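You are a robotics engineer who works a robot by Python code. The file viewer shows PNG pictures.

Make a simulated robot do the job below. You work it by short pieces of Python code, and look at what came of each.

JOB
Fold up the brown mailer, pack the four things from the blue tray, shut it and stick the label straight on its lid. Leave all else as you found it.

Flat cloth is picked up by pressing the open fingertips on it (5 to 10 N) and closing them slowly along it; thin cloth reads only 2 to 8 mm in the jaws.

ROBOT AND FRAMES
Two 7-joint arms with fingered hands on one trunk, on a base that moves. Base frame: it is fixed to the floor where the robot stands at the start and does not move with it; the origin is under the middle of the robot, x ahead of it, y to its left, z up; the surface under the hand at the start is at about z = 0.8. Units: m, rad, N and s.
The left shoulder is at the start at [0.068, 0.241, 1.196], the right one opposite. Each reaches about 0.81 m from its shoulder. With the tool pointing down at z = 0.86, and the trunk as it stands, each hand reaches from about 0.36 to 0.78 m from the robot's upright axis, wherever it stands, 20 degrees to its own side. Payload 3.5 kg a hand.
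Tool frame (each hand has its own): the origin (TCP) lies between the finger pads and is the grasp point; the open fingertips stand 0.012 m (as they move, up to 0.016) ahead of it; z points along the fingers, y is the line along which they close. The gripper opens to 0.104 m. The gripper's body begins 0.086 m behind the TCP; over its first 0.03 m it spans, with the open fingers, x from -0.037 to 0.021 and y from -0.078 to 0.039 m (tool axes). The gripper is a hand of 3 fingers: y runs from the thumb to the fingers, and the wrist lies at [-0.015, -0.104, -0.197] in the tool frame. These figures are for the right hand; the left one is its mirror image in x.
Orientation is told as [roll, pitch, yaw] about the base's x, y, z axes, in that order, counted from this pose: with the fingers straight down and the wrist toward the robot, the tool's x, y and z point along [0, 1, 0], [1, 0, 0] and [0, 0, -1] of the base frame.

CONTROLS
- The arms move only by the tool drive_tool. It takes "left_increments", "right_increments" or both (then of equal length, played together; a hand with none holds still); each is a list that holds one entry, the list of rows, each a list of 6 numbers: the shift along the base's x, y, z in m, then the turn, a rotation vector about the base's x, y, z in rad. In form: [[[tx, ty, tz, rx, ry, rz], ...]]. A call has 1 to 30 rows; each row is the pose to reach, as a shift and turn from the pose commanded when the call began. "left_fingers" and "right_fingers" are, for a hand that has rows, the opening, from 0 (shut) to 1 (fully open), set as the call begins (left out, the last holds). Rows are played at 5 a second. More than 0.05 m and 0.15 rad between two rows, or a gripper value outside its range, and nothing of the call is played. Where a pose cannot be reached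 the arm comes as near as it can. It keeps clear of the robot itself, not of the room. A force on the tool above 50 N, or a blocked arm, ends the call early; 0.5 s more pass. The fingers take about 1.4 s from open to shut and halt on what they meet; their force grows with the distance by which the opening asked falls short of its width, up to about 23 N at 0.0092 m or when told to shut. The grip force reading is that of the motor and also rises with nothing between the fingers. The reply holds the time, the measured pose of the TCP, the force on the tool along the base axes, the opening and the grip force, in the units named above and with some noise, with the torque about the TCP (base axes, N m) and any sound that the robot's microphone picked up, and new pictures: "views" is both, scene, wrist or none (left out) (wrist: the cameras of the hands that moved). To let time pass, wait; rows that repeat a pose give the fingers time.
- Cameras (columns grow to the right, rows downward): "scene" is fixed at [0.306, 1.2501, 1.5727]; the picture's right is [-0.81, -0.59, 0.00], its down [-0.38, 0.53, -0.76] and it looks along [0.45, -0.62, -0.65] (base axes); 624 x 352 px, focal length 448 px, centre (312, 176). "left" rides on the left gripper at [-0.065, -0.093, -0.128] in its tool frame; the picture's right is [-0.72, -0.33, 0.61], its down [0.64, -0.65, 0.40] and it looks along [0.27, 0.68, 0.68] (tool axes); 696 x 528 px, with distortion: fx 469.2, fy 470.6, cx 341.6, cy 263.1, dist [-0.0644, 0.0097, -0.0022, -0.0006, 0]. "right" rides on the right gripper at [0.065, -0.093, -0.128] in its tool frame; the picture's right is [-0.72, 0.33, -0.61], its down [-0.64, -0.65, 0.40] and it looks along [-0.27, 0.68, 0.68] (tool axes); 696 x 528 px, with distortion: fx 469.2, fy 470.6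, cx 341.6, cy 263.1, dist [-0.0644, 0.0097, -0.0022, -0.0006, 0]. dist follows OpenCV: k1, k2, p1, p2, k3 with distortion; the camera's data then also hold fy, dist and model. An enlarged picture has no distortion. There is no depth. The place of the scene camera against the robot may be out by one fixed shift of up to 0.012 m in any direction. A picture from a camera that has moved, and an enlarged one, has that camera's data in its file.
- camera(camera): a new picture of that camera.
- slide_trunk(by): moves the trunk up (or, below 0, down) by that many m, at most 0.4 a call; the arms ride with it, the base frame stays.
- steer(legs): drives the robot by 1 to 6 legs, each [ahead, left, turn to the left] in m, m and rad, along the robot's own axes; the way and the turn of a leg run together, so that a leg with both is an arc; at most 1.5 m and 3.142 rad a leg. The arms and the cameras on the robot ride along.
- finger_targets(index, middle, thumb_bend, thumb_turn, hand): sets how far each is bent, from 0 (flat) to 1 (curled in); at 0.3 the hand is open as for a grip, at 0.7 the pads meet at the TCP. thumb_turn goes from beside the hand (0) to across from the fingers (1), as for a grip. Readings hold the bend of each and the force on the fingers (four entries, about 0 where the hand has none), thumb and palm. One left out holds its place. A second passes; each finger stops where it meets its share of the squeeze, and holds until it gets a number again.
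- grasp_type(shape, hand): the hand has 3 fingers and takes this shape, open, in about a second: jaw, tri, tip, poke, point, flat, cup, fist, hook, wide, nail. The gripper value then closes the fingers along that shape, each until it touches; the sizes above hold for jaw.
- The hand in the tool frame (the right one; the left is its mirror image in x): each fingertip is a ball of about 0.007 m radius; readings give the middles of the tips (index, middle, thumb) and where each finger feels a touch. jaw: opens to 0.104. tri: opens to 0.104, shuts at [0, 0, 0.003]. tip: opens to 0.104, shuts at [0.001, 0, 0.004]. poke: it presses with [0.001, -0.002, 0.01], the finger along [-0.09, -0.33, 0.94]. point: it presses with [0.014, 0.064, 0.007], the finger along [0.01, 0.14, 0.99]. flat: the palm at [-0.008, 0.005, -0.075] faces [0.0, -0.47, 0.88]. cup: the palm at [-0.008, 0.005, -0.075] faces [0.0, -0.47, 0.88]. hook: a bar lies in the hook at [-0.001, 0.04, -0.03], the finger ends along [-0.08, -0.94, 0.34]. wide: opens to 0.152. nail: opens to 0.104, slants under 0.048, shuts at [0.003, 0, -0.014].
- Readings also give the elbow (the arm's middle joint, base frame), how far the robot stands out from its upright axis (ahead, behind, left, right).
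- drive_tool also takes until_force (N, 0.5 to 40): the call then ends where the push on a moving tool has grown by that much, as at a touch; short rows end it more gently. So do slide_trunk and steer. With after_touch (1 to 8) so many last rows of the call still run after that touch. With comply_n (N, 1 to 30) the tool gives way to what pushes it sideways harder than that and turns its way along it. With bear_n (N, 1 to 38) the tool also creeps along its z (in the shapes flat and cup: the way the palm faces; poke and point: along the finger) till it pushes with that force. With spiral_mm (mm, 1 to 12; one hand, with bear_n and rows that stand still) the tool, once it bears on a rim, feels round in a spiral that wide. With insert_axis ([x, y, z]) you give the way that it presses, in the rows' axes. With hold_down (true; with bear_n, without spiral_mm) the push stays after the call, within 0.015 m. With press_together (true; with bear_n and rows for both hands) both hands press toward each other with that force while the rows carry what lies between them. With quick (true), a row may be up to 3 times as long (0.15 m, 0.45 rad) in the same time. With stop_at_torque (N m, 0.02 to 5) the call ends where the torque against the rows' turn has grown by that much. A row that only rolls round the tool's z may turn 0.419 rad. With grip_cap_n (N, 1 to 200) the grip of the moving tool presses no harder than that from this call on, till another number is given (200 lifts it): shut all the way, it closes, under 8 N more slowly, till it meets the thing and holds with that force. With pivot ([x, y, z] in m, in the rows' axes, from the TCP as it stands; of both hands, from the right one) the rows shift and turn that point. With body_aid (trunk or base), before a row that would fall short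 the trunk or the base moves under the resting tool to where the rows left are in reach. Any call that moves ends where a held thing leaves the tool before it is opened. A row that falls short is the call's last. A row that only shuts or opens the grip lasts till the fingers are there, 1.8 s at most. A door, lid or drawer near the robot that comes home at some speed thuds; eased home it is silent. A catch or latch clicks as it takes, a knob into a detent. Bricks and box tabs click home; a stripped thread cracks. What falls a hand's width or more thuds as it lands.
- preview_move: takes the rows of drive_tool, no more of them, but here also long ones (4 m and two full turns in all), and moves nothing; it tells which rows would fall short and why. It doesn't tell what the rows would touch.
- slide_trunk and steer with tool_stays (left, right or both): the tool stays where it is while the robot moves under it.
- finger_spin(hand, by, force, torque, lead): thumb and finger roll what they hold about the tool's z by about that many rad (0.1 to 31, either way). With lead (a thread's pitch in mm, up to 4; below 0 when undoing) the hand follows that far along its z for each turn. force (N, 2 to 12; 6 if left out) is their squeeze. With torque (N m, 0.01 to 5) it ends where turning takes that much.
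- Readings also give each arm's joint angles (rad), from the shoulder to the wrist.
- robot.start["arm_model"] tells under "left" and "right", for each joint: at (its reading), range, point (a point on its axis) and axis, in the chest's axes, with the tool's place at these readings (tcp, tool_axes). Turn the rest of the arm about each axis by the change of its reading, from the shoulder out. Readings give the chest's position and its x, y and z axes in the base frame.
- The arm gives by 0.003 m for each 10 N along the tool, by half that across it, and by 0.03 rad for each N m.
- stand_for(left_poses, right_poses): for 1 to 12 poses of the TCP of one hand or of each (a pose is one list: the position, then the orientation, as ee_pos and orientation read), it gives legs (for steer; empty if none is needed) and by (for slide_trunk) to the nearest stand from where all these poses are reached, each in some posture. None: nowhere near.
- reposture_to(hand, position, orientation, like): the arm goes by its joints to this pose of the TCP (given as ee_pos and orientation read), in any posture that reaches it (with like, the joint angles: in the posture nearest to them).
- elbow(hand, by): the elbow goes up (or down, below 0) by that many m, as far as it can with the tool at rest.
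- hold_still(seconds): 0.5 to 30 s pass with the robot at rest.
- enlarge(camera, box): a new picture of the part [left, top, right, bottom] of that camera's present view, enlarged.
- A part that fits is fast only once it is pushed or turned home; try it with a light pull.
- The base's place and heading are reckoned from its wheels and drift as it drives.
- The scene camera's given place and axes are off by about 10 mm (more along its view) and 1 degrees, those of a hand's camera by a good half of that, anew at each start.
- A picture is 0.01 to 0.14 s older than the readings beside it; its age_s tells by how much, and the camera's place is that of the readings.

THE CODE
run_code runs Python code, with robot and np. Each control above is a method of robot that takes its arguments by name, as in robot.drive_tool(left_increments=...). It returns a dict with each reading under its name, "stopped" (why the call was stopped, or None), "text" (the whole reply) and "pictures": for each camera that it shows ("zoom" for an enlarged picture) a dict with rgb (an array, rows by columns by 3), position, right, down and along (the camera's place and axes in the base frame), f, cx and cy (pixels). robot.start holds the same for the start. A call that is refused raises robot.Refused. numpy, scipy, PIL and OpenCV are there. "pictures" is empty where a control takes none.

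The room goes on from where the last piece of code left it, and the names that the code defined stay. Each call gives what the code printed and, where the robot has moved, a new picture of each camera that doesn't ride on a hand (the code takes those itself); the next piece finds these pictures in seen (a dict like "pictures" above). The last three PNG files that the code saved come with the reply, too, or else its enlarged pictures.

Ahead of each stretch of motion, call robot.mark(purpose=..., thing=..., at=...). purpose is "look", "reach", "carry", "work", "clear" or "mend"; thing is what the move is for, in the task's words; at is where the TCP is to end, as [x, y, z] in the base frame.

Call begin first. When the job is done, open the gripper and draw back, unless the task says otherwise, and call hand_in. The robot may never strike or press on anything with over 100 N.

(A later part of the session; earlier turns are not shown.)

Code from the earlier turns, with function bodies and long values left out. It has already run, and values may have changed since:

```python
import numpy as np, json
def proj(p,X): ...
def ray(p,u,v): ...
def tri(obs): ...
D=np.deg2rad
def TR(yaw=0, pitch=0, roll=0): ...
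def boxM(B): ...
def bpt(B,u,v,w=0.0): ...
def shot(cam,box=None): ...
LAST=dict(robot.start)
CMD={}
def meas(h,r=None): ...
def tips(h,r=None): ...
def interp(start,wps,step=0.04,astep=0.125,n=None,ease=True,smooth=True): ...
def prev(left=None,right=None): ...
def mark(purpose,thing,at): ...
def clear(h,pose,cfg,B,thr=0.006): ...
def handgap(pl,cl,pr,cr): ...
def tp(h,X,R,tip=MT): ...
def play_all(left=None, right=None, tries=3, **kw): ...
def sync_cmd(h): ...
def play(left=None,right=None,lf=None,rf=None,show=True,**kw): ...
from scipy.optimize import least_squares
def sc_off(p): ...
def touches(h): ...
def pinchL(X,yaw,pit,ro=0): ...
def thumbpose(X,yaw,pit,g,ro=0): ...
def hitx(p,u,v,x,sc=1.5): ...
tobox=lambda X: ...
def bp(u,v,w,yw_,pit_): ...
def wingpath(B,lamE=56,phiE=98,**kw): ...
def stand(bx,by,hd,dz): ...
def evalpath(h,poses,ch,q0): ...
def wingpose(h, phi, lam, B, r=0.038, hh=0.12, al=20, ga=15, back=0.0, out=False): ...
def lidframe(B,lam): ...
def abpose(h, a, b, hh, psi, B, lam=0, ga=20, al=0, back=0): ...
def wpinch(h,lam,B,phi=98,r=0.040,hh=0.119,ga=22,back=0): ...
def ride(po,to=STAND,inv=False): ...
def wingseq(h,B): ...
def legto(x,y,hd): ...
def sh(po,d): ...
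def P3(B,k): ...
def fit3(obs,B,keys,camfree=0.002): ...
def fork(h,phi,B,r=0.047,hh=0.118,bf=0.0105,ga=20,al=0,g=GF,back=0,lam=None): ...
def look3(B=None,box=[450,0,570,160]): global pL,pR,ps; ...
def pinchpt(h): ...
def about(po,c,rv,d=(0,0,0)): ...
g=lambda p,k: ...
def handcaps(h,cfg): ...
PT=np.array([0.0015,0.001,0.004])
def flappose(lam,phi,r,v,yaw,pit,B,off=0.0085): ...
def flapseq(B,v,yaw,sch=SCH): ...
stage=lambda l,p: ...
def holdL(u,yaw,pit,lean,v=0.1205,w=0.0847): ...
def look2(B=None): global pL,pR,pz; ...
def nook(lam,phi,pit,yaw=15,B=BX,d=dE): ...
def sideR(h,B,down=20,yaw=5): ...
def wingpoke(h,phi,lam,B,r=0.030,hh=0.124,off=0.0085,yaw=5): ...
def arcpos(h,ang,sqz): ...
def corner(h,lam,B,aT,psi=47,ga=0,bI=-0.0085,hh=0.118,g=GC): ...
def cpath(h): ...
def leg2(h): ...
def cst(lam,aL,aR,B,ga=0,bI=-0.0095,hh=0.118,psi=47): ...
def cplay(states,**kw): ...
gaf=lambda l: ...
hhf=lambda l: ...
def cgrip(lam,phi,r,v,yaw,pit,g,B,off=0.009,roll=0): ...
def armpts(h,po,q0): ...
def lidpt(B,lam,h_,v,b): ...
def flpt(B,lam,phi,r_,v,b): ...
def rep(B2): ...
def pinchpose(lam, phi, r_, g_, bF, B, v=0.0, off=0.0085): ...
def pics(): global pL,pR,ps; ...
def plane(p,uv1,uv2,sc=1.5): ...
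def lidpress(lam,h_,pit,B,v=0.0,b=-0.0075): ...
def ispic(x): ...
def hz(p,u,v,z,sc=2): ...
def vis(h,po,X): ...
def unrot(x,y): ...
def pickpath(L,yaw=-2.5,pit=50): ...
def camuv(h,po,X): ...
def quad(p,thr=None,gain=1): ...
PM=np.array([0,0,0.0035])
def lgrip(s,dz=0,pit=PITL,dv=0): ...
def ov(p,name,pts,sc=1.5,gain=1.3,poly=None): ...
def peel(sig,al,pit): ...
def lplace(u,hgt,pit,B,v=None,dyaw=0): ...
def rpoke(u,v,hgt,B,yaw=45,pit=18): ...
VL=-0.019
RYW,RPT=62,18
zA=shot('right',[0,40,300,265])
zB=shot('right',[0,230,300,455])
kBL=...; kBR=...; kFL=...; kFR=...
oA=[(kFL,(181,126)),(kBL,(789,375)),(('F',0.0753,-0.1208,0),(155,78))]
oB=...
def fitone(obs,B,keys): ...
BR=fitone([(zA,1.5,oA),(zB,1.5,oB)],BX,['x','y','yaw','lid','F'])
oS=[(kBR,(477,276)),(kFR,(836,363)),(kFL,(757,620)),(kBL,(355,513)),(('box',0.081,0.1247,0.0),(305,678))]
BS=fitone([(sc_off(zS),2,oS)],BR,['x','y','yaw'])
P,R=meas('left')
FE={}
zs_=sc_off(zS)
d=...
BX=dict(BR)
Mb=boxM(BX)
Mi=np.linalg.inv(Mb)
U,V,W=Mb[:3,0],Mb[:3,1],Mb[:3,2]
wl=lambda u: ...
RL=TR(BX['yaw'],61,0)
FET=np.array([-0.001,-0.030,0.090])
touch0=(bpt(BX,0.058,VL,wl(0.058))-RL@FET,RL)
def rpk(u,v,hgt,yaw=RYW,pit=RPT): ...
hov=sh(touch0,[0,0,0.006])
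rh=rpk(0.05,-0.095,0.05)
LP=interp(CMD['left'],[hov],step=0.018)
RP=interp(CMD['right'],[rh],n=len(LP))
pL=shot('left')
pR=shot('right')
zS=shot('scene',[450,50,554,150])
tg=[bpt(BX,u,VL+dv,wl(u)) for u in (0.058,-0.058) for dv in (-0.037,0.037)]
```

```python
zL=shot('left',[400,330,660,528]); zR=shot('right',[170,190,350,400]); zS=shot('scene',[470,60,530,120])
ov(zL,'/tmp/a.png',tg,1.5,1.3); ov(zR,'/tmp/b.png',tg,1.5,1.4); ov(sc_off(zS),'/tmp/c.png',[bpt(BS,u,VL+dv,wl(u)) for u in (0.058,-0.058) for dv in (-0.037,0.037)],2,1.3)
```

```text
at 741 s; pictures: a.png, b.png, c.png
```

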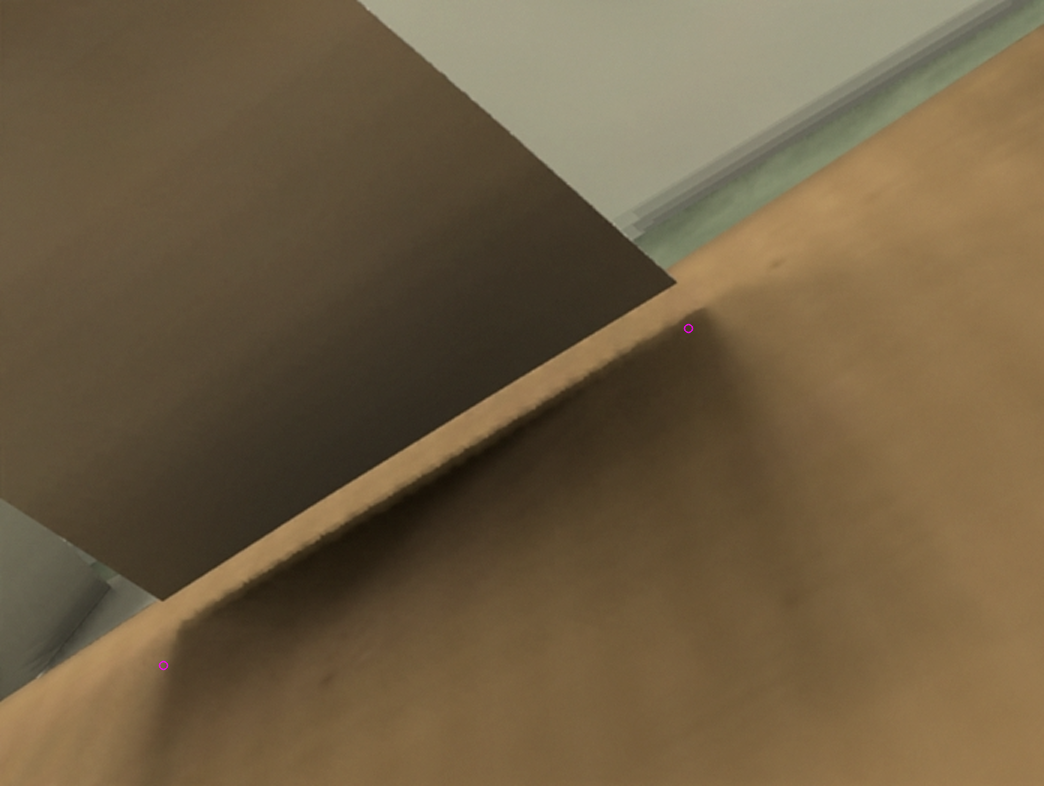

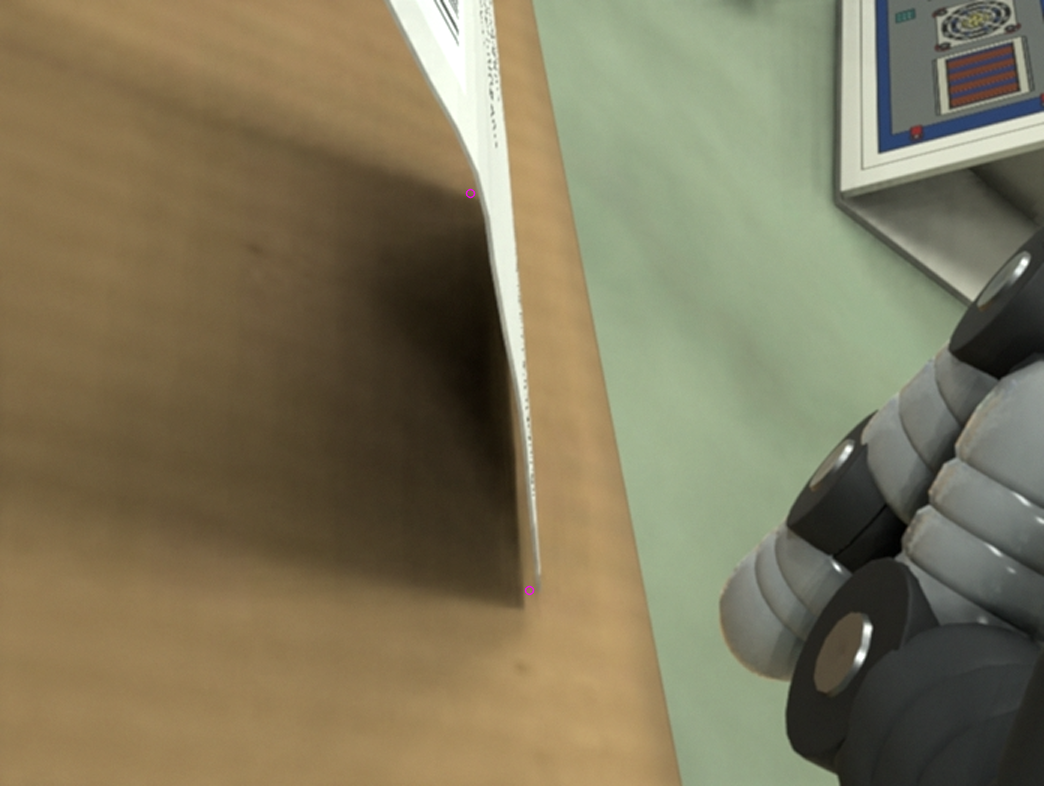

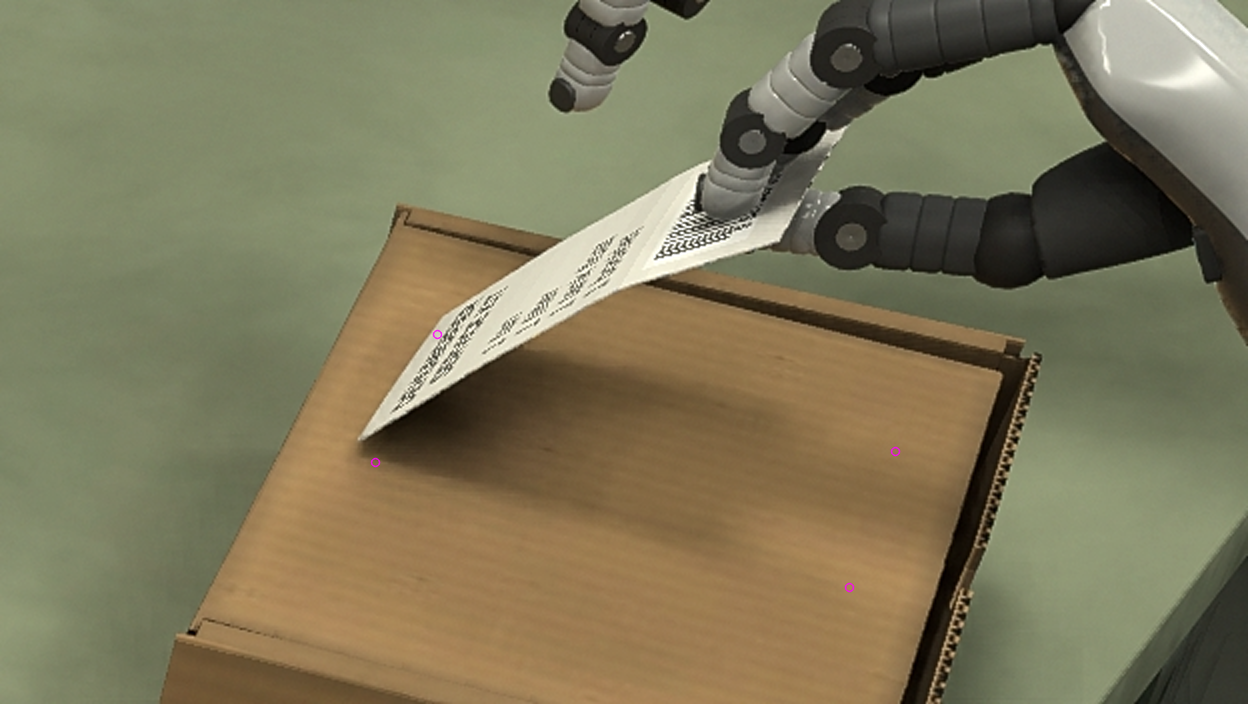

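```python
def scn(p):
    q=dict(sc_off(p)); Ms,Mr=boxM(BS),boxM(BX); T=Mr@np.linalg.inv(Ms)
    q['position']=(T@np.r_[q['position'],1])[:3]
    for k in ('right','down','along'): q[k]=T[:3,:3]@q[k]
    return q
sS=scn(zS)
def tobox(X): return (Mi@np.r_[X,1])[:3]
FRp=tri([(zL,677/1.5,283/1.5),(sS,443/2,316/2),(zR,539/1.5,575/1.5)]); FLp=tri([(zL,163/1.5,601/1.5),(sS,359/2,441/2)]); FRp2=tri([(zL,677/1.5,283/1.5),(sS,443/2,316/2)])
for n_,(X,e) in (('FR3',FRp),('FR2',FRp2),('FL',FLp)): print(n_,tobox(X).round(4),np.round(e,4))
d=tobox(FLp[0])-tobox(FRp2[0]); print('yaw err',np.degrees(np.arctan2(d[1],d[0]))-90,'dz',d[2],'len',np.linalg.norm(d))
pL=shot('left'); pR=shot('right')
NR=tri([(pL,607/1.5,394/1.5),(pR,316/1.5,79/1.5)]); print('near-right',tobox(NR[0]).round(4),NR[1])
NL=tri([(sS,778/2,243/2),(sS,778/2,243/2+1e-3)]) if False else None
d=tobox(FRp[0])-tobox(NR[0]); print('right side edge yaw',np.degrees(np.arctan2(d[1],d[0])))
print(LAST['left_orientation'],LAST['left_fingertips'])
```

```text
FR3 [ 0.0569 -0.0575  0.0809] [0.0008 0.0007 0.0011]
FR2 [ 0.0576 -0.0582  0.0806] [0.0001 0.0001]
FL [0.0632 0.0157 0.0804] [0.0006 0.0006]
yaw err -4.347914874302873 dz -0.00022240488050673246 len 0.07412927742245327
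near-right [-0.0333 -0.0479  0.1695] [np.float64(0.015632094511584926), np.float64(0.01563209451158472)]
right side edge yaw -6.051398463667207
[0.007, -1.067, 0.144] [[-0.0064, 0.005, 0.0042], [0.0107, 0.0058, 0.004], [0.0002, -0.0064, 0.0025]]
at 741 s; pictures: none, as the robot has not moved
```

```python
NLp=tri([(pR,316/1.5,79/1.5),(sS,778/2,243/2)]); NRp=tri([(pL,607/1.5,394/1.5),(sS,845/2,128/2)])
for n_,(X,e) in (('NL',NLp),('NR',NRp)): print(n_,tobox(X).round(4),np.round(e,4))
d=tobox(NLp[0])-tobox(NRp[0]); print('near edge yaw err',np.degrees(np.arctan2(d[1],d[0]))-90,'dz',d[2],'len',np.linalg.norm(d))
mid_far=(tobox(FLp[0])+tobox(FRp2[0]))/2; mid_near=(tobox(NLp[0])+tobox(NRp[0]))/2; print(mid_far.round(4),mid_near.round(4),np.degrees(np.arctan2(*(mid_far-mid_near)[[1,0]])))
zR=shot('right',[150,30,330,200]); zL=shot('left',[280,240,590,510]); ov(zR,'/tmp/a.png',[],1.5,1.3); ov(zL,'/tmp/b.png',[],1.5,1.4)
```

```text
NL [-0.0182  0.0229  0.1597] [0.0002 0.0002]
NR [-0.0229 -0.0529  0.1567] [0.0003 0.0003]
near edge yaw err -3.5953389145297905 dz 0.002988017780499619 len 0.07594841098768204
[ 0.0604 -0.0213  0.0805] [-0.0205 -0.015   0.1582] -4.426738157375375
at 741 s; pictures: a.png, b.png
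```

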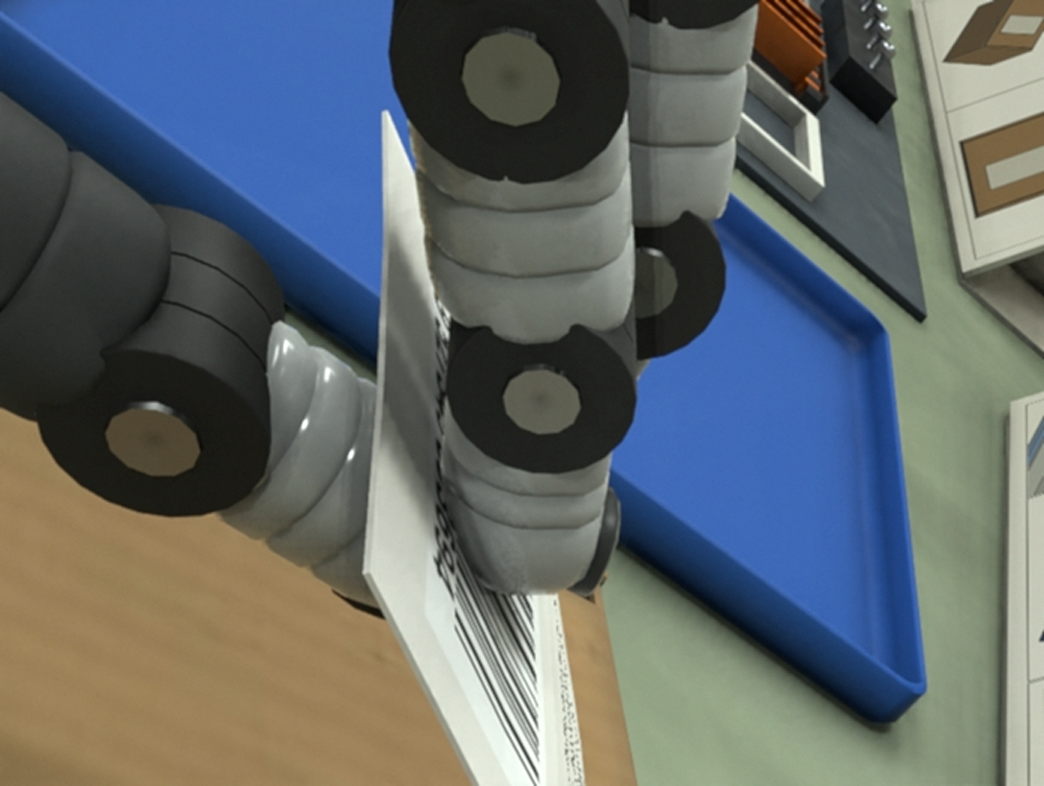

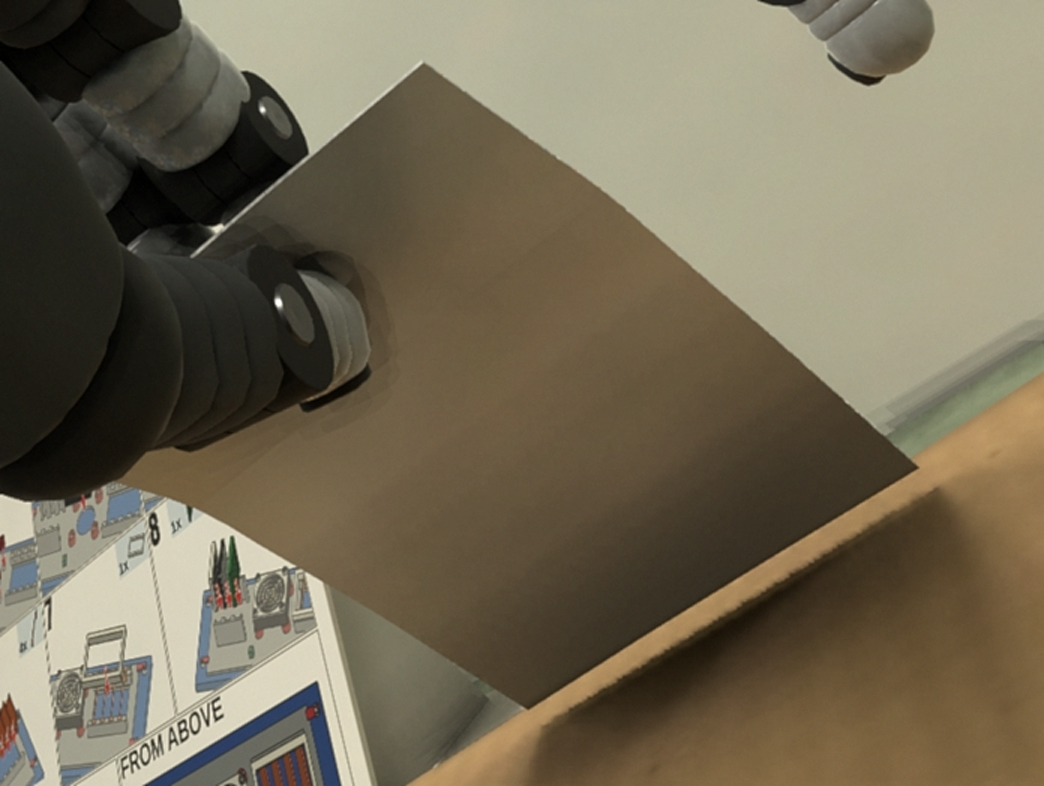

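```python
cfar=bpt(BX,*mid_far)
hov2=about(CMD['left'],cfar,[0,0,D(4.1)],d=U*(0.0585-mid_far[0])+V*(VL-mid_far[1]))
r=play_all(left=interp(CMD['left'],[hov2],n=2,ease=False))
zL=shot('left',[400,330,660,528]); zS=shot('scene',[470,60,530,120]); sS=scn(zS)
ov(zL,'/tmp/a.png',tg,1.5,1.3); ov(sS,'/tmp/c.png',tg,2,1.3)
```

```text
t 741.7 stopped: None []
  extra: ['left_touch: [[-0.0067, 0.0002, 0.0027], [0.0103, 0.0012, 0.003], [-0.001, 0.0004, 0.0031]]']
  left [0.5337, -0.0284, 0.9522] [  0.4 -61.   12.5] F [-0.1, 0.5, -0.3] T [0.0, 0.03, 0.02] w 0.0002 g 7.1 ff [3.7, 1.6, 0.0, 0.1, 5.0, 0.0]
  right [0.6009, -0.0966, 0.9362] [ -0.1 -17.9  70.7] F [0.1, -0.7, 0.9] T [0.03, 0.0, -0.02] w 0.0 g 0.1 ff [0.1, 0.1, 0.1, 0.1, 0.1, 0.0]
at 742 s; pictures: scene, a.png, c.png
```

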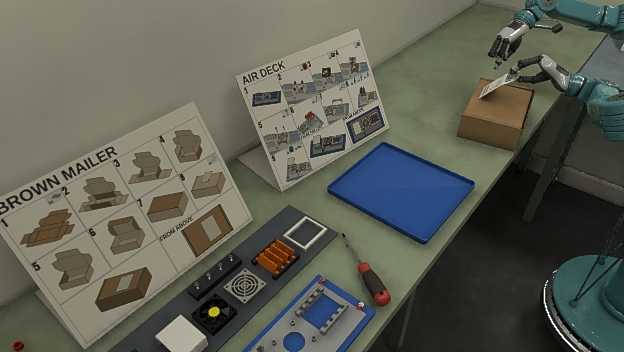

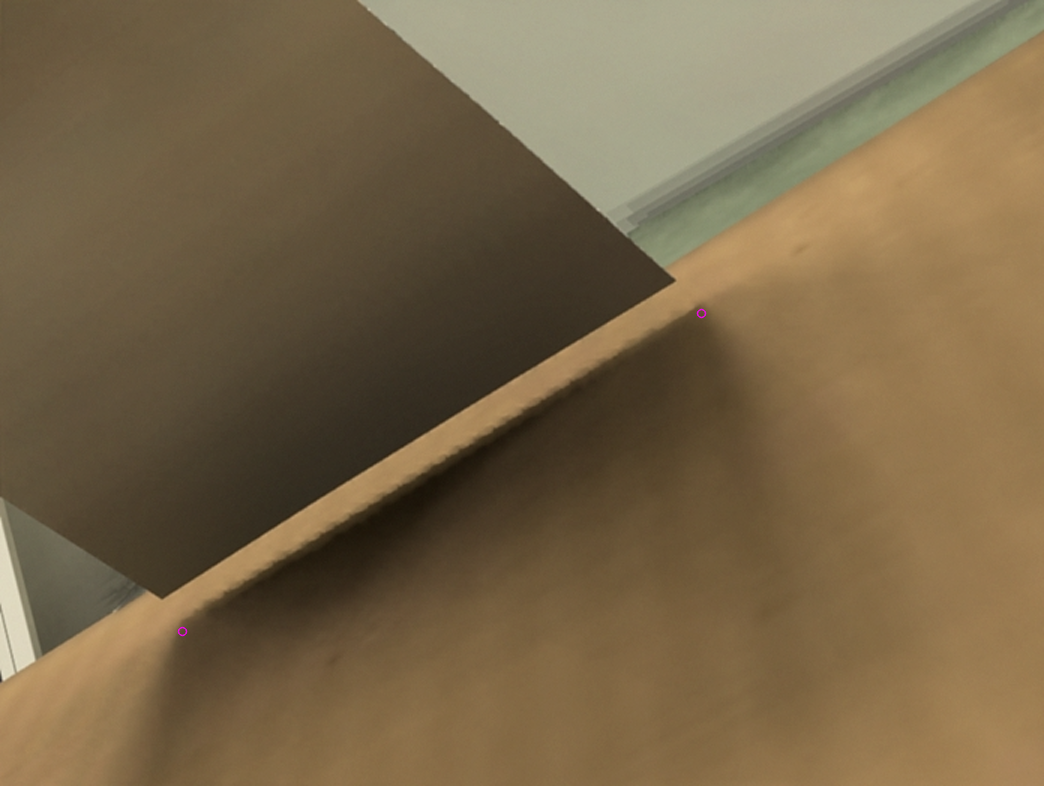

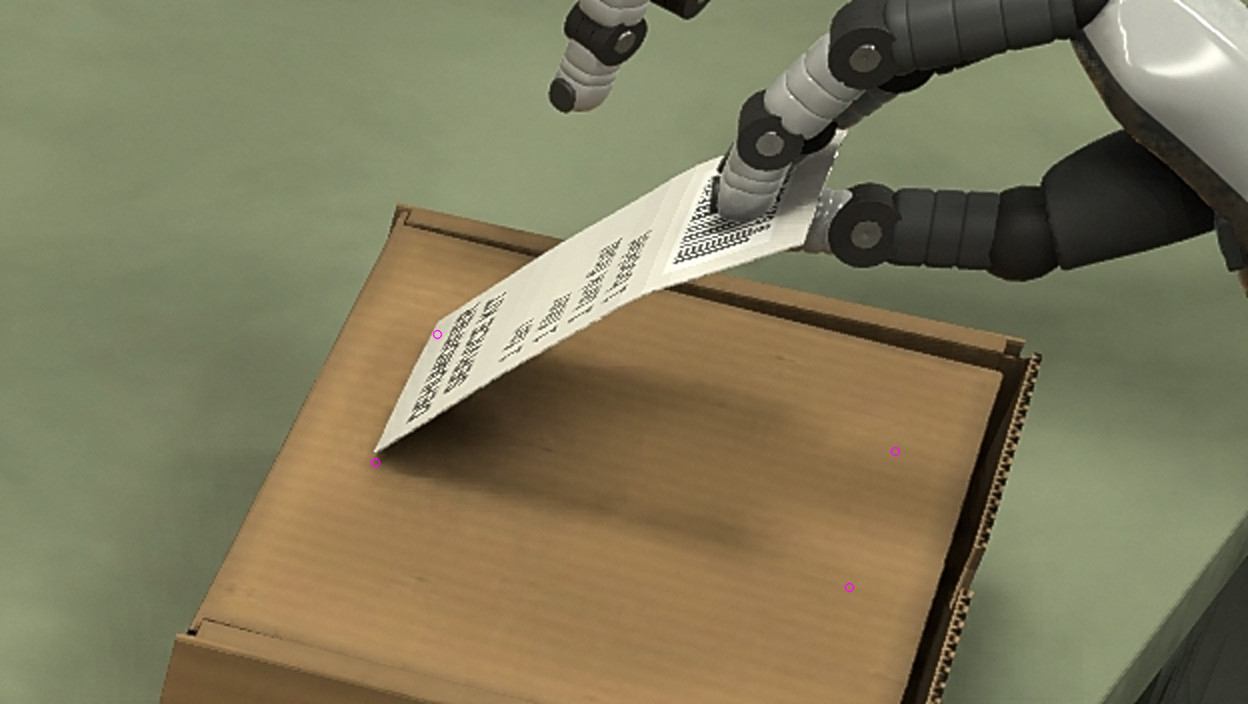

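```python
Rl=CMD['left'][1]; pn=tobox(CMD['left'][0]+Rl@PM); print('pinch now',pn.round(4))
tipu,tipw=0.0585,wl(0.0585)
c0=np.hypot(tipu-pn[0],pn[2]-0.0043-tipw); a0=np.degrees(np.arctan2(pn[2]-0.0043-tipw,tipu-pn[0])); print(c0,a0)
def lay(a,ch_): return (bpt(BX,tipu-ch_*np.cos(D(a)),pn[1],tipw+ch_*np.sin(D(a)))-Rl@PM,Rl)
LP=[lay(a0,c0),lay(a0-3,c0),lay(39,c0+0.0003),lay(33,c0+0.0005),lay(27,c0+0.0003),lay(21.5,c0-0.0002),lay(17,c0-0.0007),lay(14.5,c0-0.0012)]
print([tobox(p[0]+Rl@PM).round(3).tolist() for p in LP], clear('left',LP[-1],0.12,BX,0.012))
rh2=rpk(0.049,VL-0.02,0.028); RP=[CMD['right']]*3+interp(CMD['right'],[rh2],n=5)
print(min(handgap(a,0,b,'poke')[0] for a,b in zip(LP,RP))); prev(left=LP,right=RP)
mark('work','label, laid on the lid',LP[-1][0])
r=play_all(left=LP,right=RP)
pL=shot('left'); pR=shot('right'); zS=shot('scene',[470,60,530,120]); sS=scn(zS)
ov(pL,'/tmp/a.png',tg,1.5,1.3); ov(pR,'/tmp/b.png',tg,1.5,1.3); ov(sS,'/tmp/c.png',tg,2,1.3)
```

```text
pinch now [-0.0051 -0.0203  0.1505]
0.09447902288635644 47.68202136278213
[[-0.005, -0.02, 0.146], [-0.009, -0.02, 0.143], [-0.015, -0.02, 0.136], [-0.021, -0.02, 0.128], [-0.026, -0.02, 0.119], [-0.029, -0.02, 0.111], [-0.031, -0.02, 0.104], [-0.032, -0.02, 0.1]] ['F/thumb1+ 8', 'lid/thumb2- 7', 'flap/thumb1+ 11']
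0.059
every row is in reach
left fingertips at the last pose, as now bent (base frame): [[0.513, -0.037, 0.904], [0.51, -0.02, 0.905], [0.506, -0.033, 0.895]]
right fingertips at the last pose, as now bent (base frame): [[0.59, -0.04, 0.912], [0.595, -0.061, 0.958], [0.581, -0.053, 0.953]]
t 743.7 stopped: None []
  extra: ['left_touch: [[-0.0066, -0.0006, 0.0026], [0.0104, 0.0001, 0.0034], [-0.0009, 0.0006, 0.003]]']
  left [0.5067, -0.0311, 0.9018] [  0.4 -61.   12.4] F [-0.3, -0.4, 0.1] T [0.03, 0.0, -0.02] w 0.0002 g 7.3 ff [3.6, 1.5, 0.0, 0.1, 5.1, 0.0]
  right [0.5928, -0.0428, 0.9143] [  0.  -17.8  70.7] F [-0.4, 0.0, 0.2] T [0.01, 0.03, 0.0] w 0.0 g 0.1 ff [0.0, 0.1, 0.0, 0.0, 0.0, 0.0]
at 744 s; pictures: scene, a.png, b.png, c.png
```

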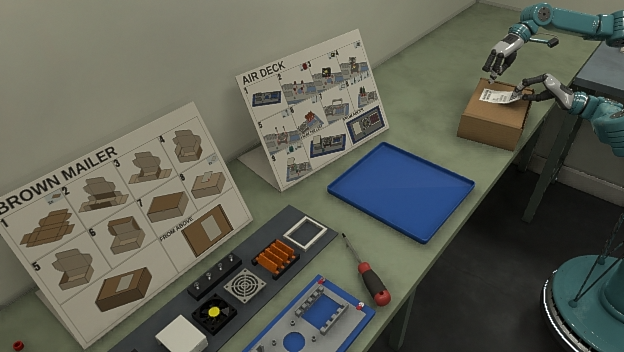

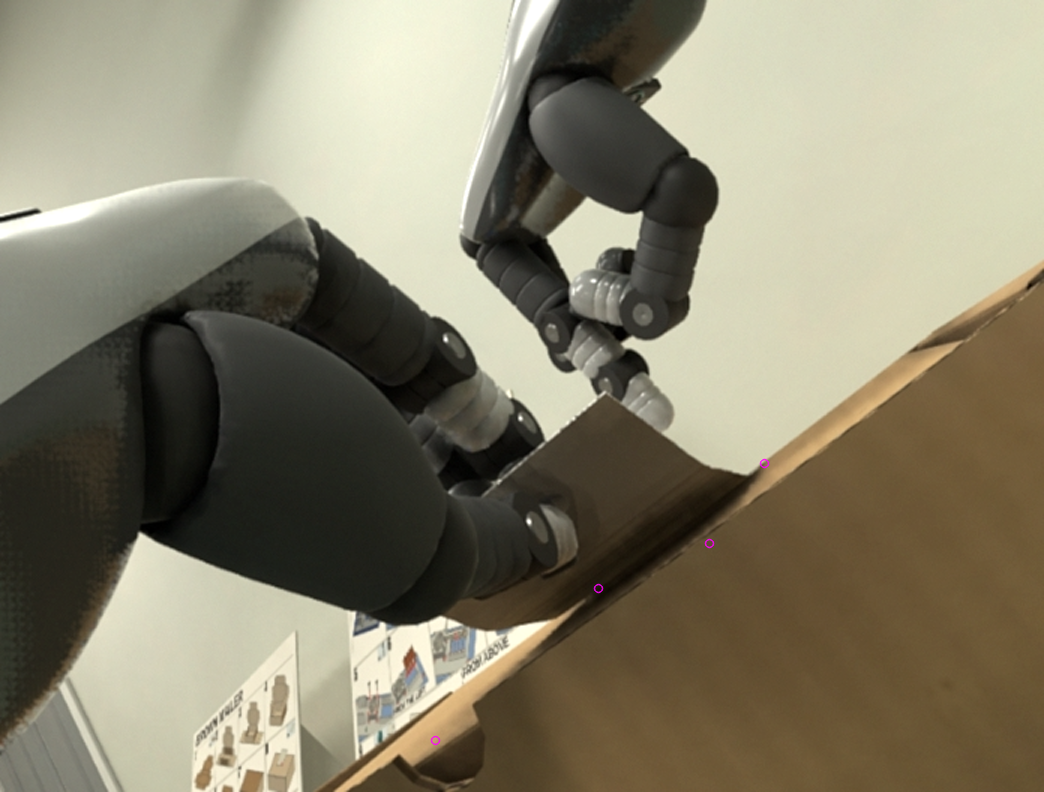

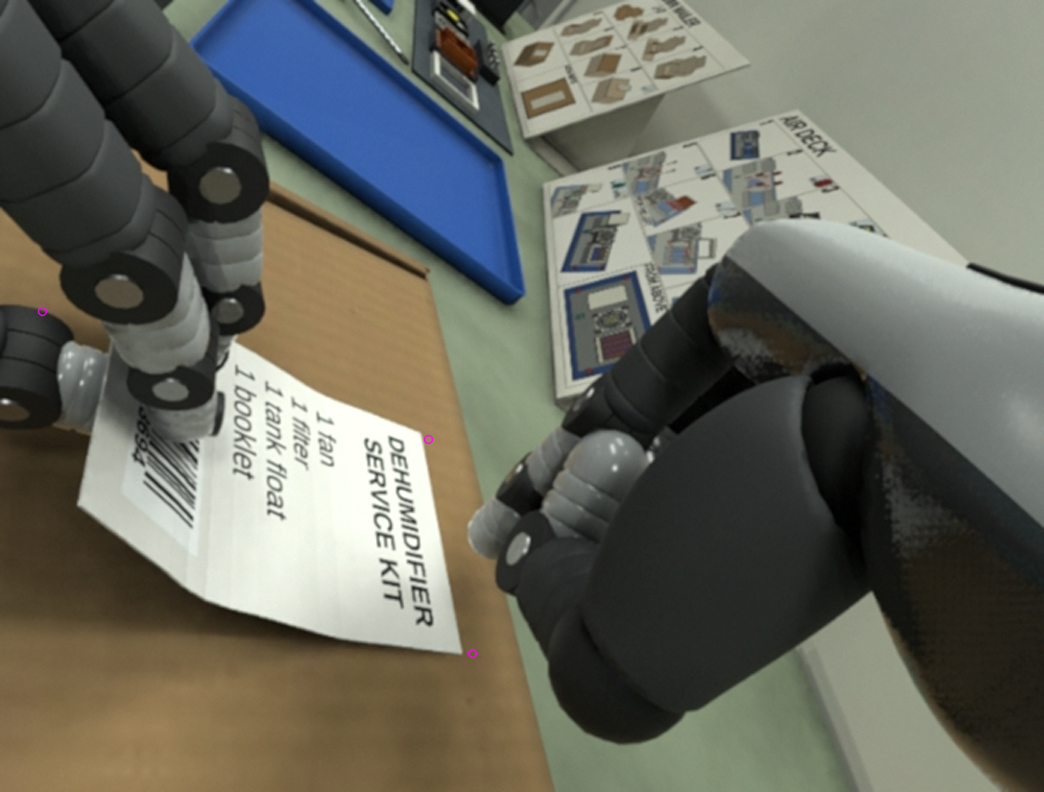

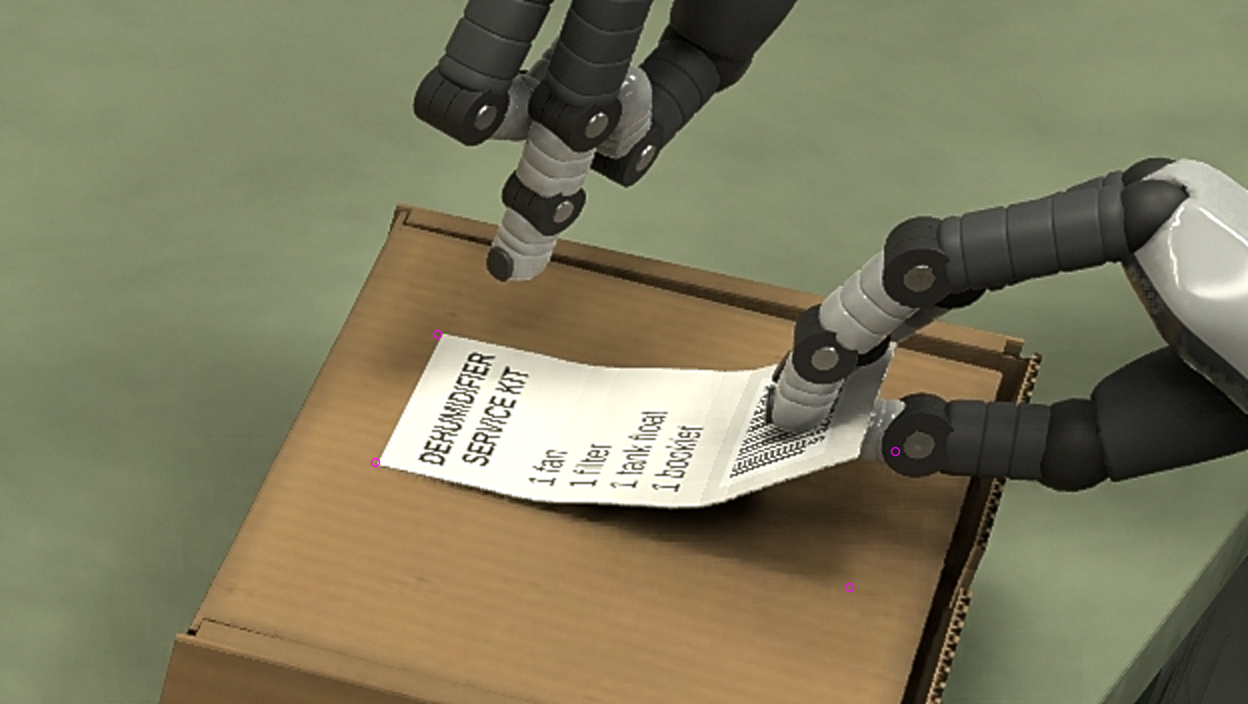

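```python
p1=rpk(0.042,VL-0.002,0.003)
mark('work','label, pressed onto the lid',rpk(0.042,VL,0)[0])
r=play_all(right=interp(CMD['right'],[rpk(0.043,VL-0.004,0.013),p1],n=3,ease=False),show=False)
r=play(right=[p1]*5,bear_n=5,hold_down=True,insert_axis=[0,0,-1])
print(sync_cmd('right'),touches('right'))
zS=shot('scene',[470,60,530,120]); sS=scn(zS); pR=shot('right'); ov(pR,'/tmp/b.png',tg,1.5,1.3); ov(sS,'/tmp/c.png',tg,2,1.3)
```

```text
t 746.4 stopped: None [('left_mean force', [-0.06, 0.0, -0.16]), ('right_mean force', [-0.13, -0.7, 3.59])]
  extra: ['left_touch: [[-0.0056, -0.0005, 0.003], [0.0114, 0.0011, 0.0032], [-0.0006, 0.0003, 0.0038]]', 'right_still pressing with: 5', 'right_touch: [[0.005, 0.0026, 0.0105], -, -]']
  left [0.5067, -0.0312, 0.9021] [  0.4 -61.   12.4] F [0.0, 0.1, 0.4] T [0.03, 0.01, -0.03] w 0.0002 g 7.1 ff [2.9, 2.1, 0.1, 0.0, 5.0, 0.1]
  right [0.5818, -0.0251, 0.8865] [ -0.1 -18.2  70.7] F [-0.6, -1.5, 6.9] T [0.04, 0.03, 0.01] w 0.0 g 0.0 ff [5.6, 0.1, 0.0, 0.0, 0.1, 0.0]
[ 0.0009  0.0012 -0.0037] [array([ 0.579 , -0.018 ,  0.8773]), None, None]
at 746 s; pictures: scene, b.png, c.png
```

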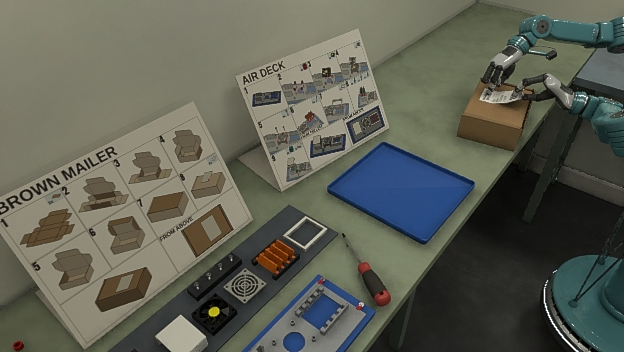

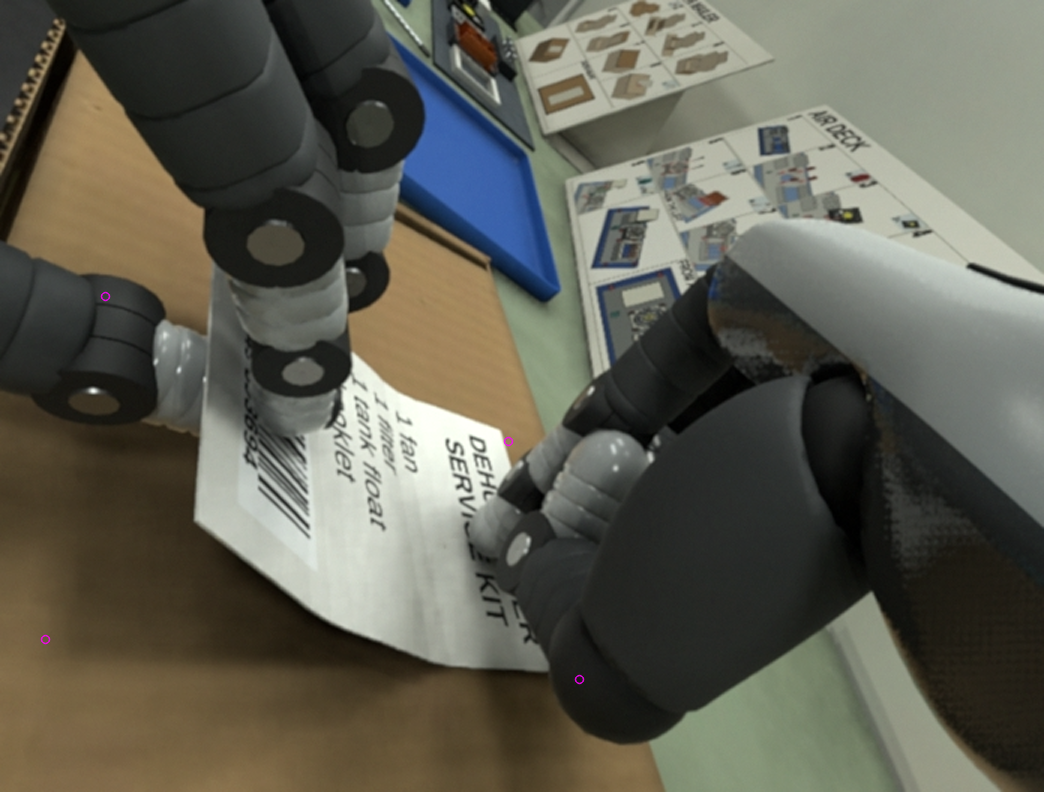

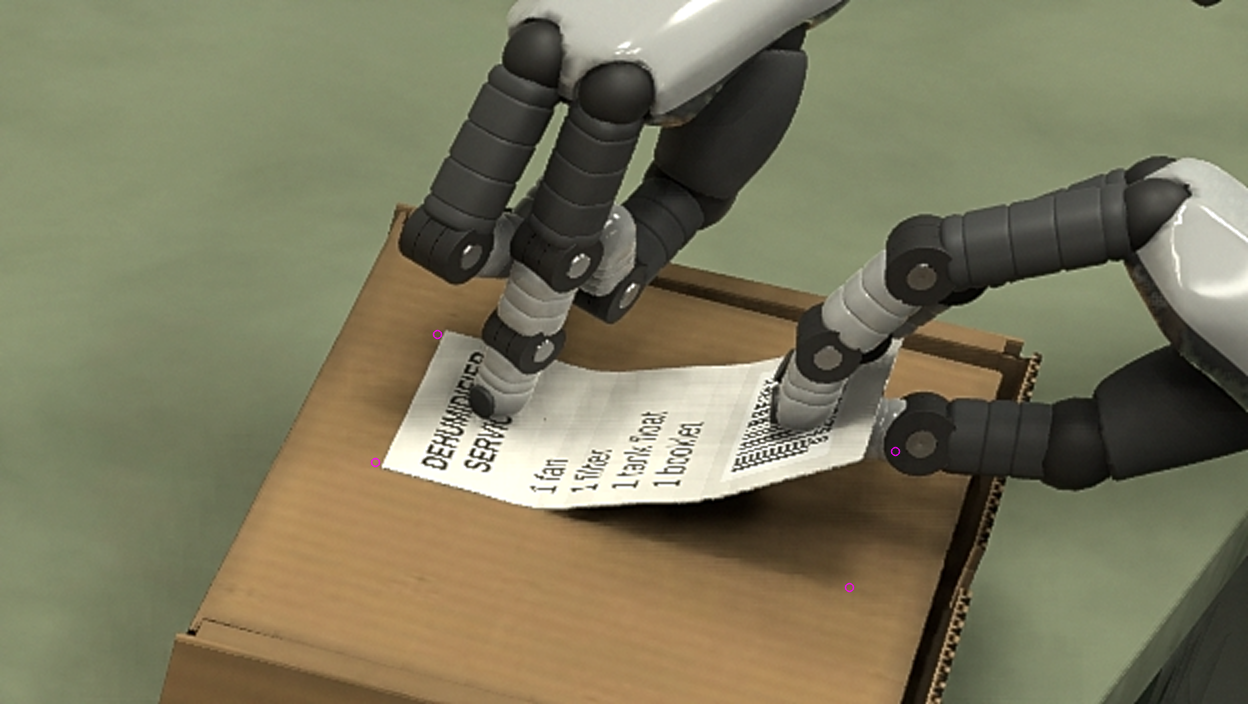

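```python
def lp(u,w,v=pn[1]): return (bpt(BX,u,v,w)-Rl@PM,Rl)
wps=[lp(-0.047,0.104),lp(-0.068,0.109),lp(-0.095,0.108),lp(-0.114,0.088),lp(-0.113,0.058),lp(-0.103,0.046)]
LP=[CMD['left']]+interp(CMD['left'],wps,step=0.016)
print(len(LP),[clear('left',p,0.1,BX,0.005) for p in LP]); prev(left=LP)
print(handgap(LP[-1],0.1,rpk(-0.052,VL,0),'poke'))
mark('clear','label',LP[-1][0])
r=play_all(left=LP,lf=0.1)
zS=shot('scene',[470,60,545,135]); sS=scn(zS); pR=shot('right'); pL=shot('left'); ov(pL,'/tmp/a.png',[],1.5,1.4); ov(pR,'/tmp/b.png',tg,1.5,1.3); ov(sS,'/tmp/c.png',tg,2,1.3)
print([tobox(t).round(4) for t in tips('left')])
```

```text
11 [[], [], [], [], [], [], [], [], [], [], []]
every row is in reach
left fingertips at the last pose, as now bent (base frame): [[0.442, -0.048, 0.851], [0.44, -0.031, 0.851], [0.436, -0.043, 0.841]]
(np.float64(0.033), 'index1', 'thumb1')
t 749.9 stopped: None []
  extra: ['left_touch: [[-0.0066, 0.0175, 0.0092], [0.0125, 0.0221, 0.0138], -]', 'right_still pressing with: 5', 'right_touch: [[0.0047, 0.0007, 0.0085], -, -]']
  left [0.4297, -0.0457, 0.8634] [ -0.7 -63.7  13.6] F [-7.8, 0.1, 30.0] T [0.26, -0.71, 0.09] w 0.0119 g 0.1 ff [12.3, 20.4, 0.1, 0.1, 0.0, 0.0]
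  right [0.5812, -0.0258, 0.8861] [ -0.2 -18.2  70.7] F [0.5, -0.1, 5.4] T [0.04, 0.08, 0.0] w 0.0 g 0.0 ff [5.2, 0.0, 0.1, 0.0, 0.1, 0.0]
[array([-0.0977, -0.0268,  0.078 ]), array([-0.096 , -0.0089,  0.08  ]), array([-0.1147, -0.0226,  0.0516])]
at 750 s; pictures: scene, a.png, b.png, c.png
```

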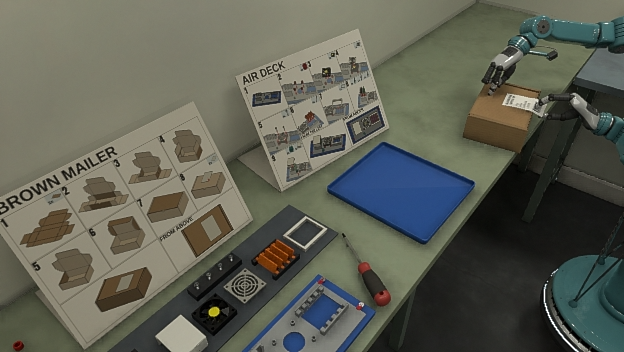

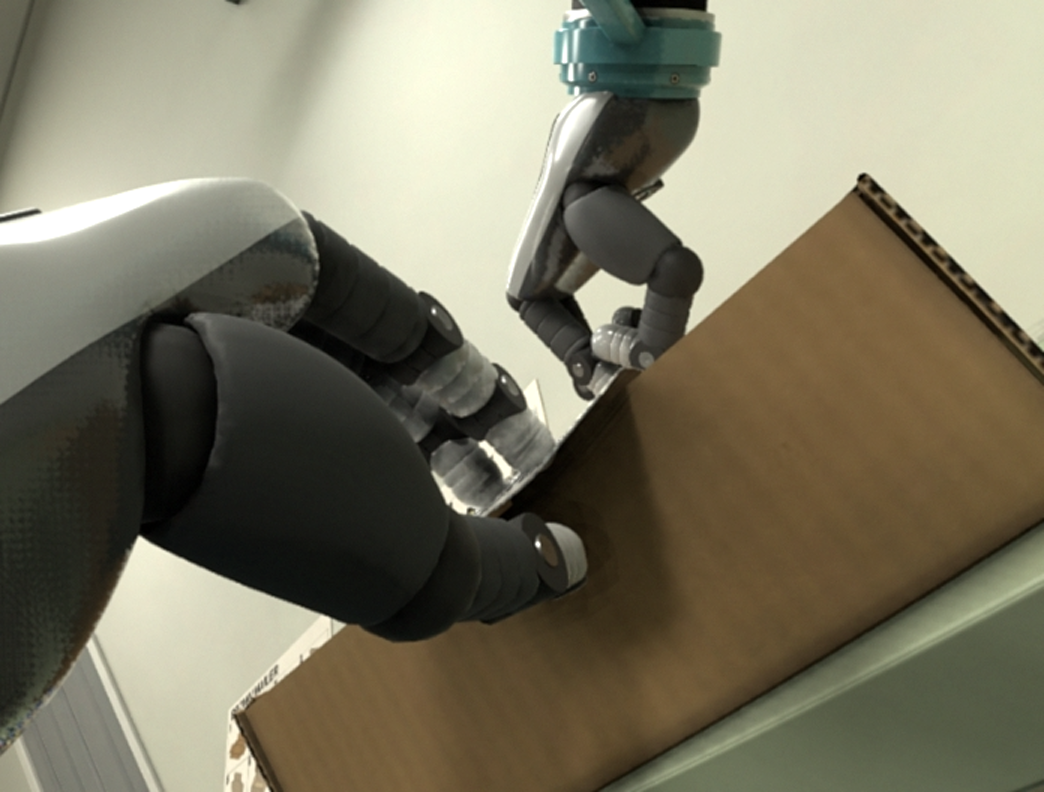

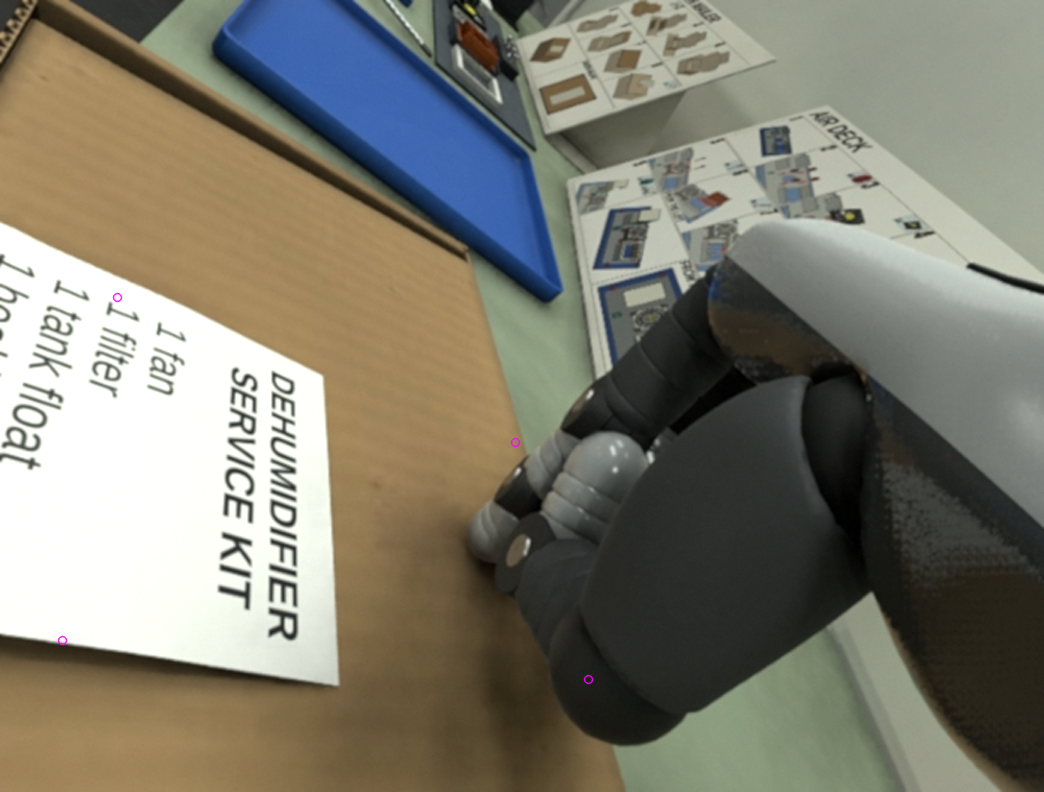

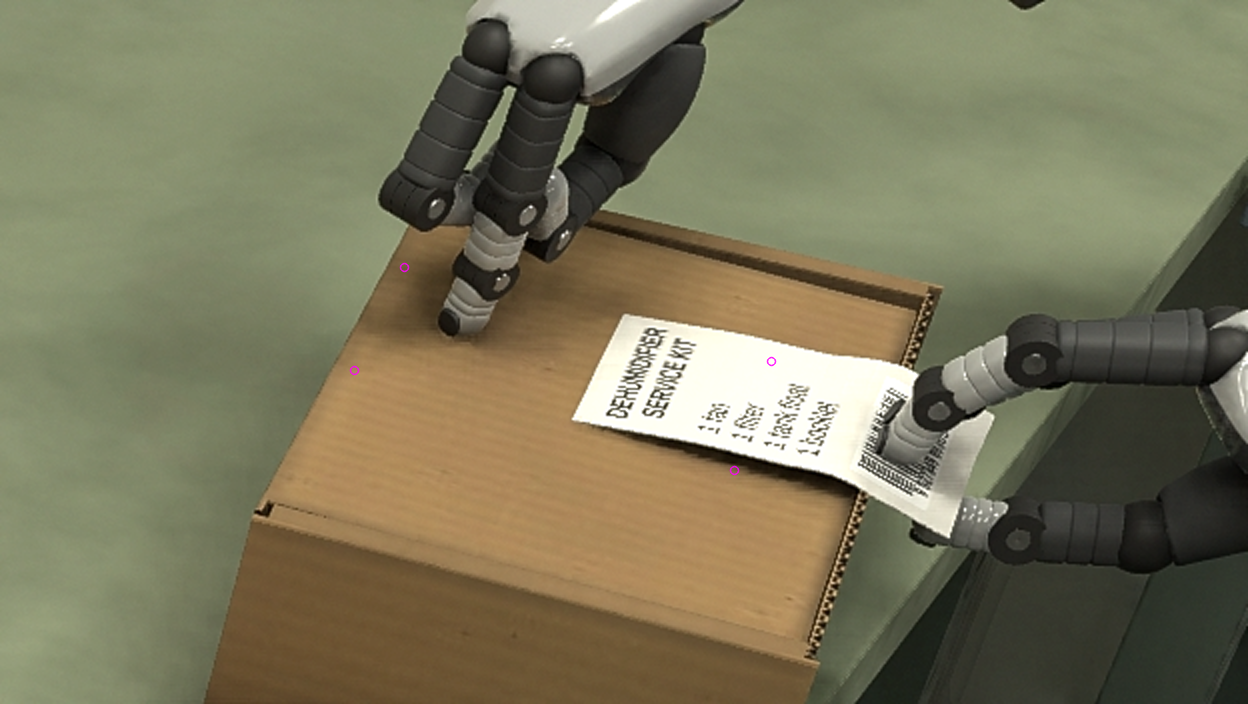

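```python
print(LAST['text'])
zS=shot('scene',[490,80,560,125]); zL=shot('left',[250,220,470,420]); zS2=shot('scene',[445,55,575,165])
ov(zS,'/tmp/a.png',[],2,1.3); ov(zL,'/tmp/b.png',[],1.5,1.8); ov(zS2,'/tmp/c.png',[],2,1.3)
```

```text
t: 749.9
left_ee_pos: [0.4297, -0.0457, 0.8634]
left_orientation: [-0.013, -1.111, 0.238]
left_contact_force: [-7.8, 0.1, 30.0]
left_wrist_torque: [0.26, -0.71, 0.09]
left_gripper_width: 0.0119
left_grip_force: 0.1
left_shape: jaw
left_bend: [0.58, 0.56, 0.68, 1.0]
left_finger forces: [12.3, 20.4, 0.1, 0.1, 0.0, 0.0]
left_fingertips: [[-0.0063, 0.0203, 0.0059], [0.0114, 0.0235, 0.0077], [-0.0007, -0.0107, 0.0027]]
left_touch: [[-0.0066, 0.0175, 0.0092], [0.0125, 0.0221, 0.0138], -]
left_joint angles: [0.675, 0.005, -1.703, 1.4, -1.185, -1.646, 1.787]
left_elbow: [0.146, 0.177, 0.9398]
right_ee_pos: [0.5812, -0.0258, 0.8861]
right_orientation: [-0.003, -0.317, 1.234]
right_contact_force: [0.5, -0.1, 5.4]
right_still pressing with: 5
right_wrist_torque: [0.04, 0.08, 0.0]
right_gripper_width: 0.0
right_grip_force: 0.0
right_shape: poke
right_bend: [0.71, 0.93, 1.0, 1.0]
right_finger forces: [5.2, 0.0, 0.1, 0.0, 0.1, 0.0]
right_fingertips: [[0.0039, -0.0019, 0.002], [-0.0088, -0.0044, -0.0467], [0.006, -0.0036, -0.0416]]
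right_touch: [[0.0047, 0.0007, 0.0085], -, -]
right_joint angles: [0.927, 0.414, -0.757, 1.307, 1.299, -0.888, -0.642]
right_elbow: [0.3268, -0.3526, 1.0196]
left joints allow a turn about the tool's z of: [4.363, -0.524]
trunk travel left (down, up): [-0.297, 0.457]
robot x, y, heading: [-0.0253, -0.082, 0.211]
stands out: [0.637, 0.24, 0.295, 0.42]
chest position: [0.0175, -0.0674, 1.2042]
chest axes: [[0.9703, 0.2064, -0.1258], [-0.2081, 0.9781, -0.0004], [0.123, 0.0265, 0.9921]]
stops so far: 1, the hardest at 51 N
at 750 s; pictures: a.png, b.png, c.png
```

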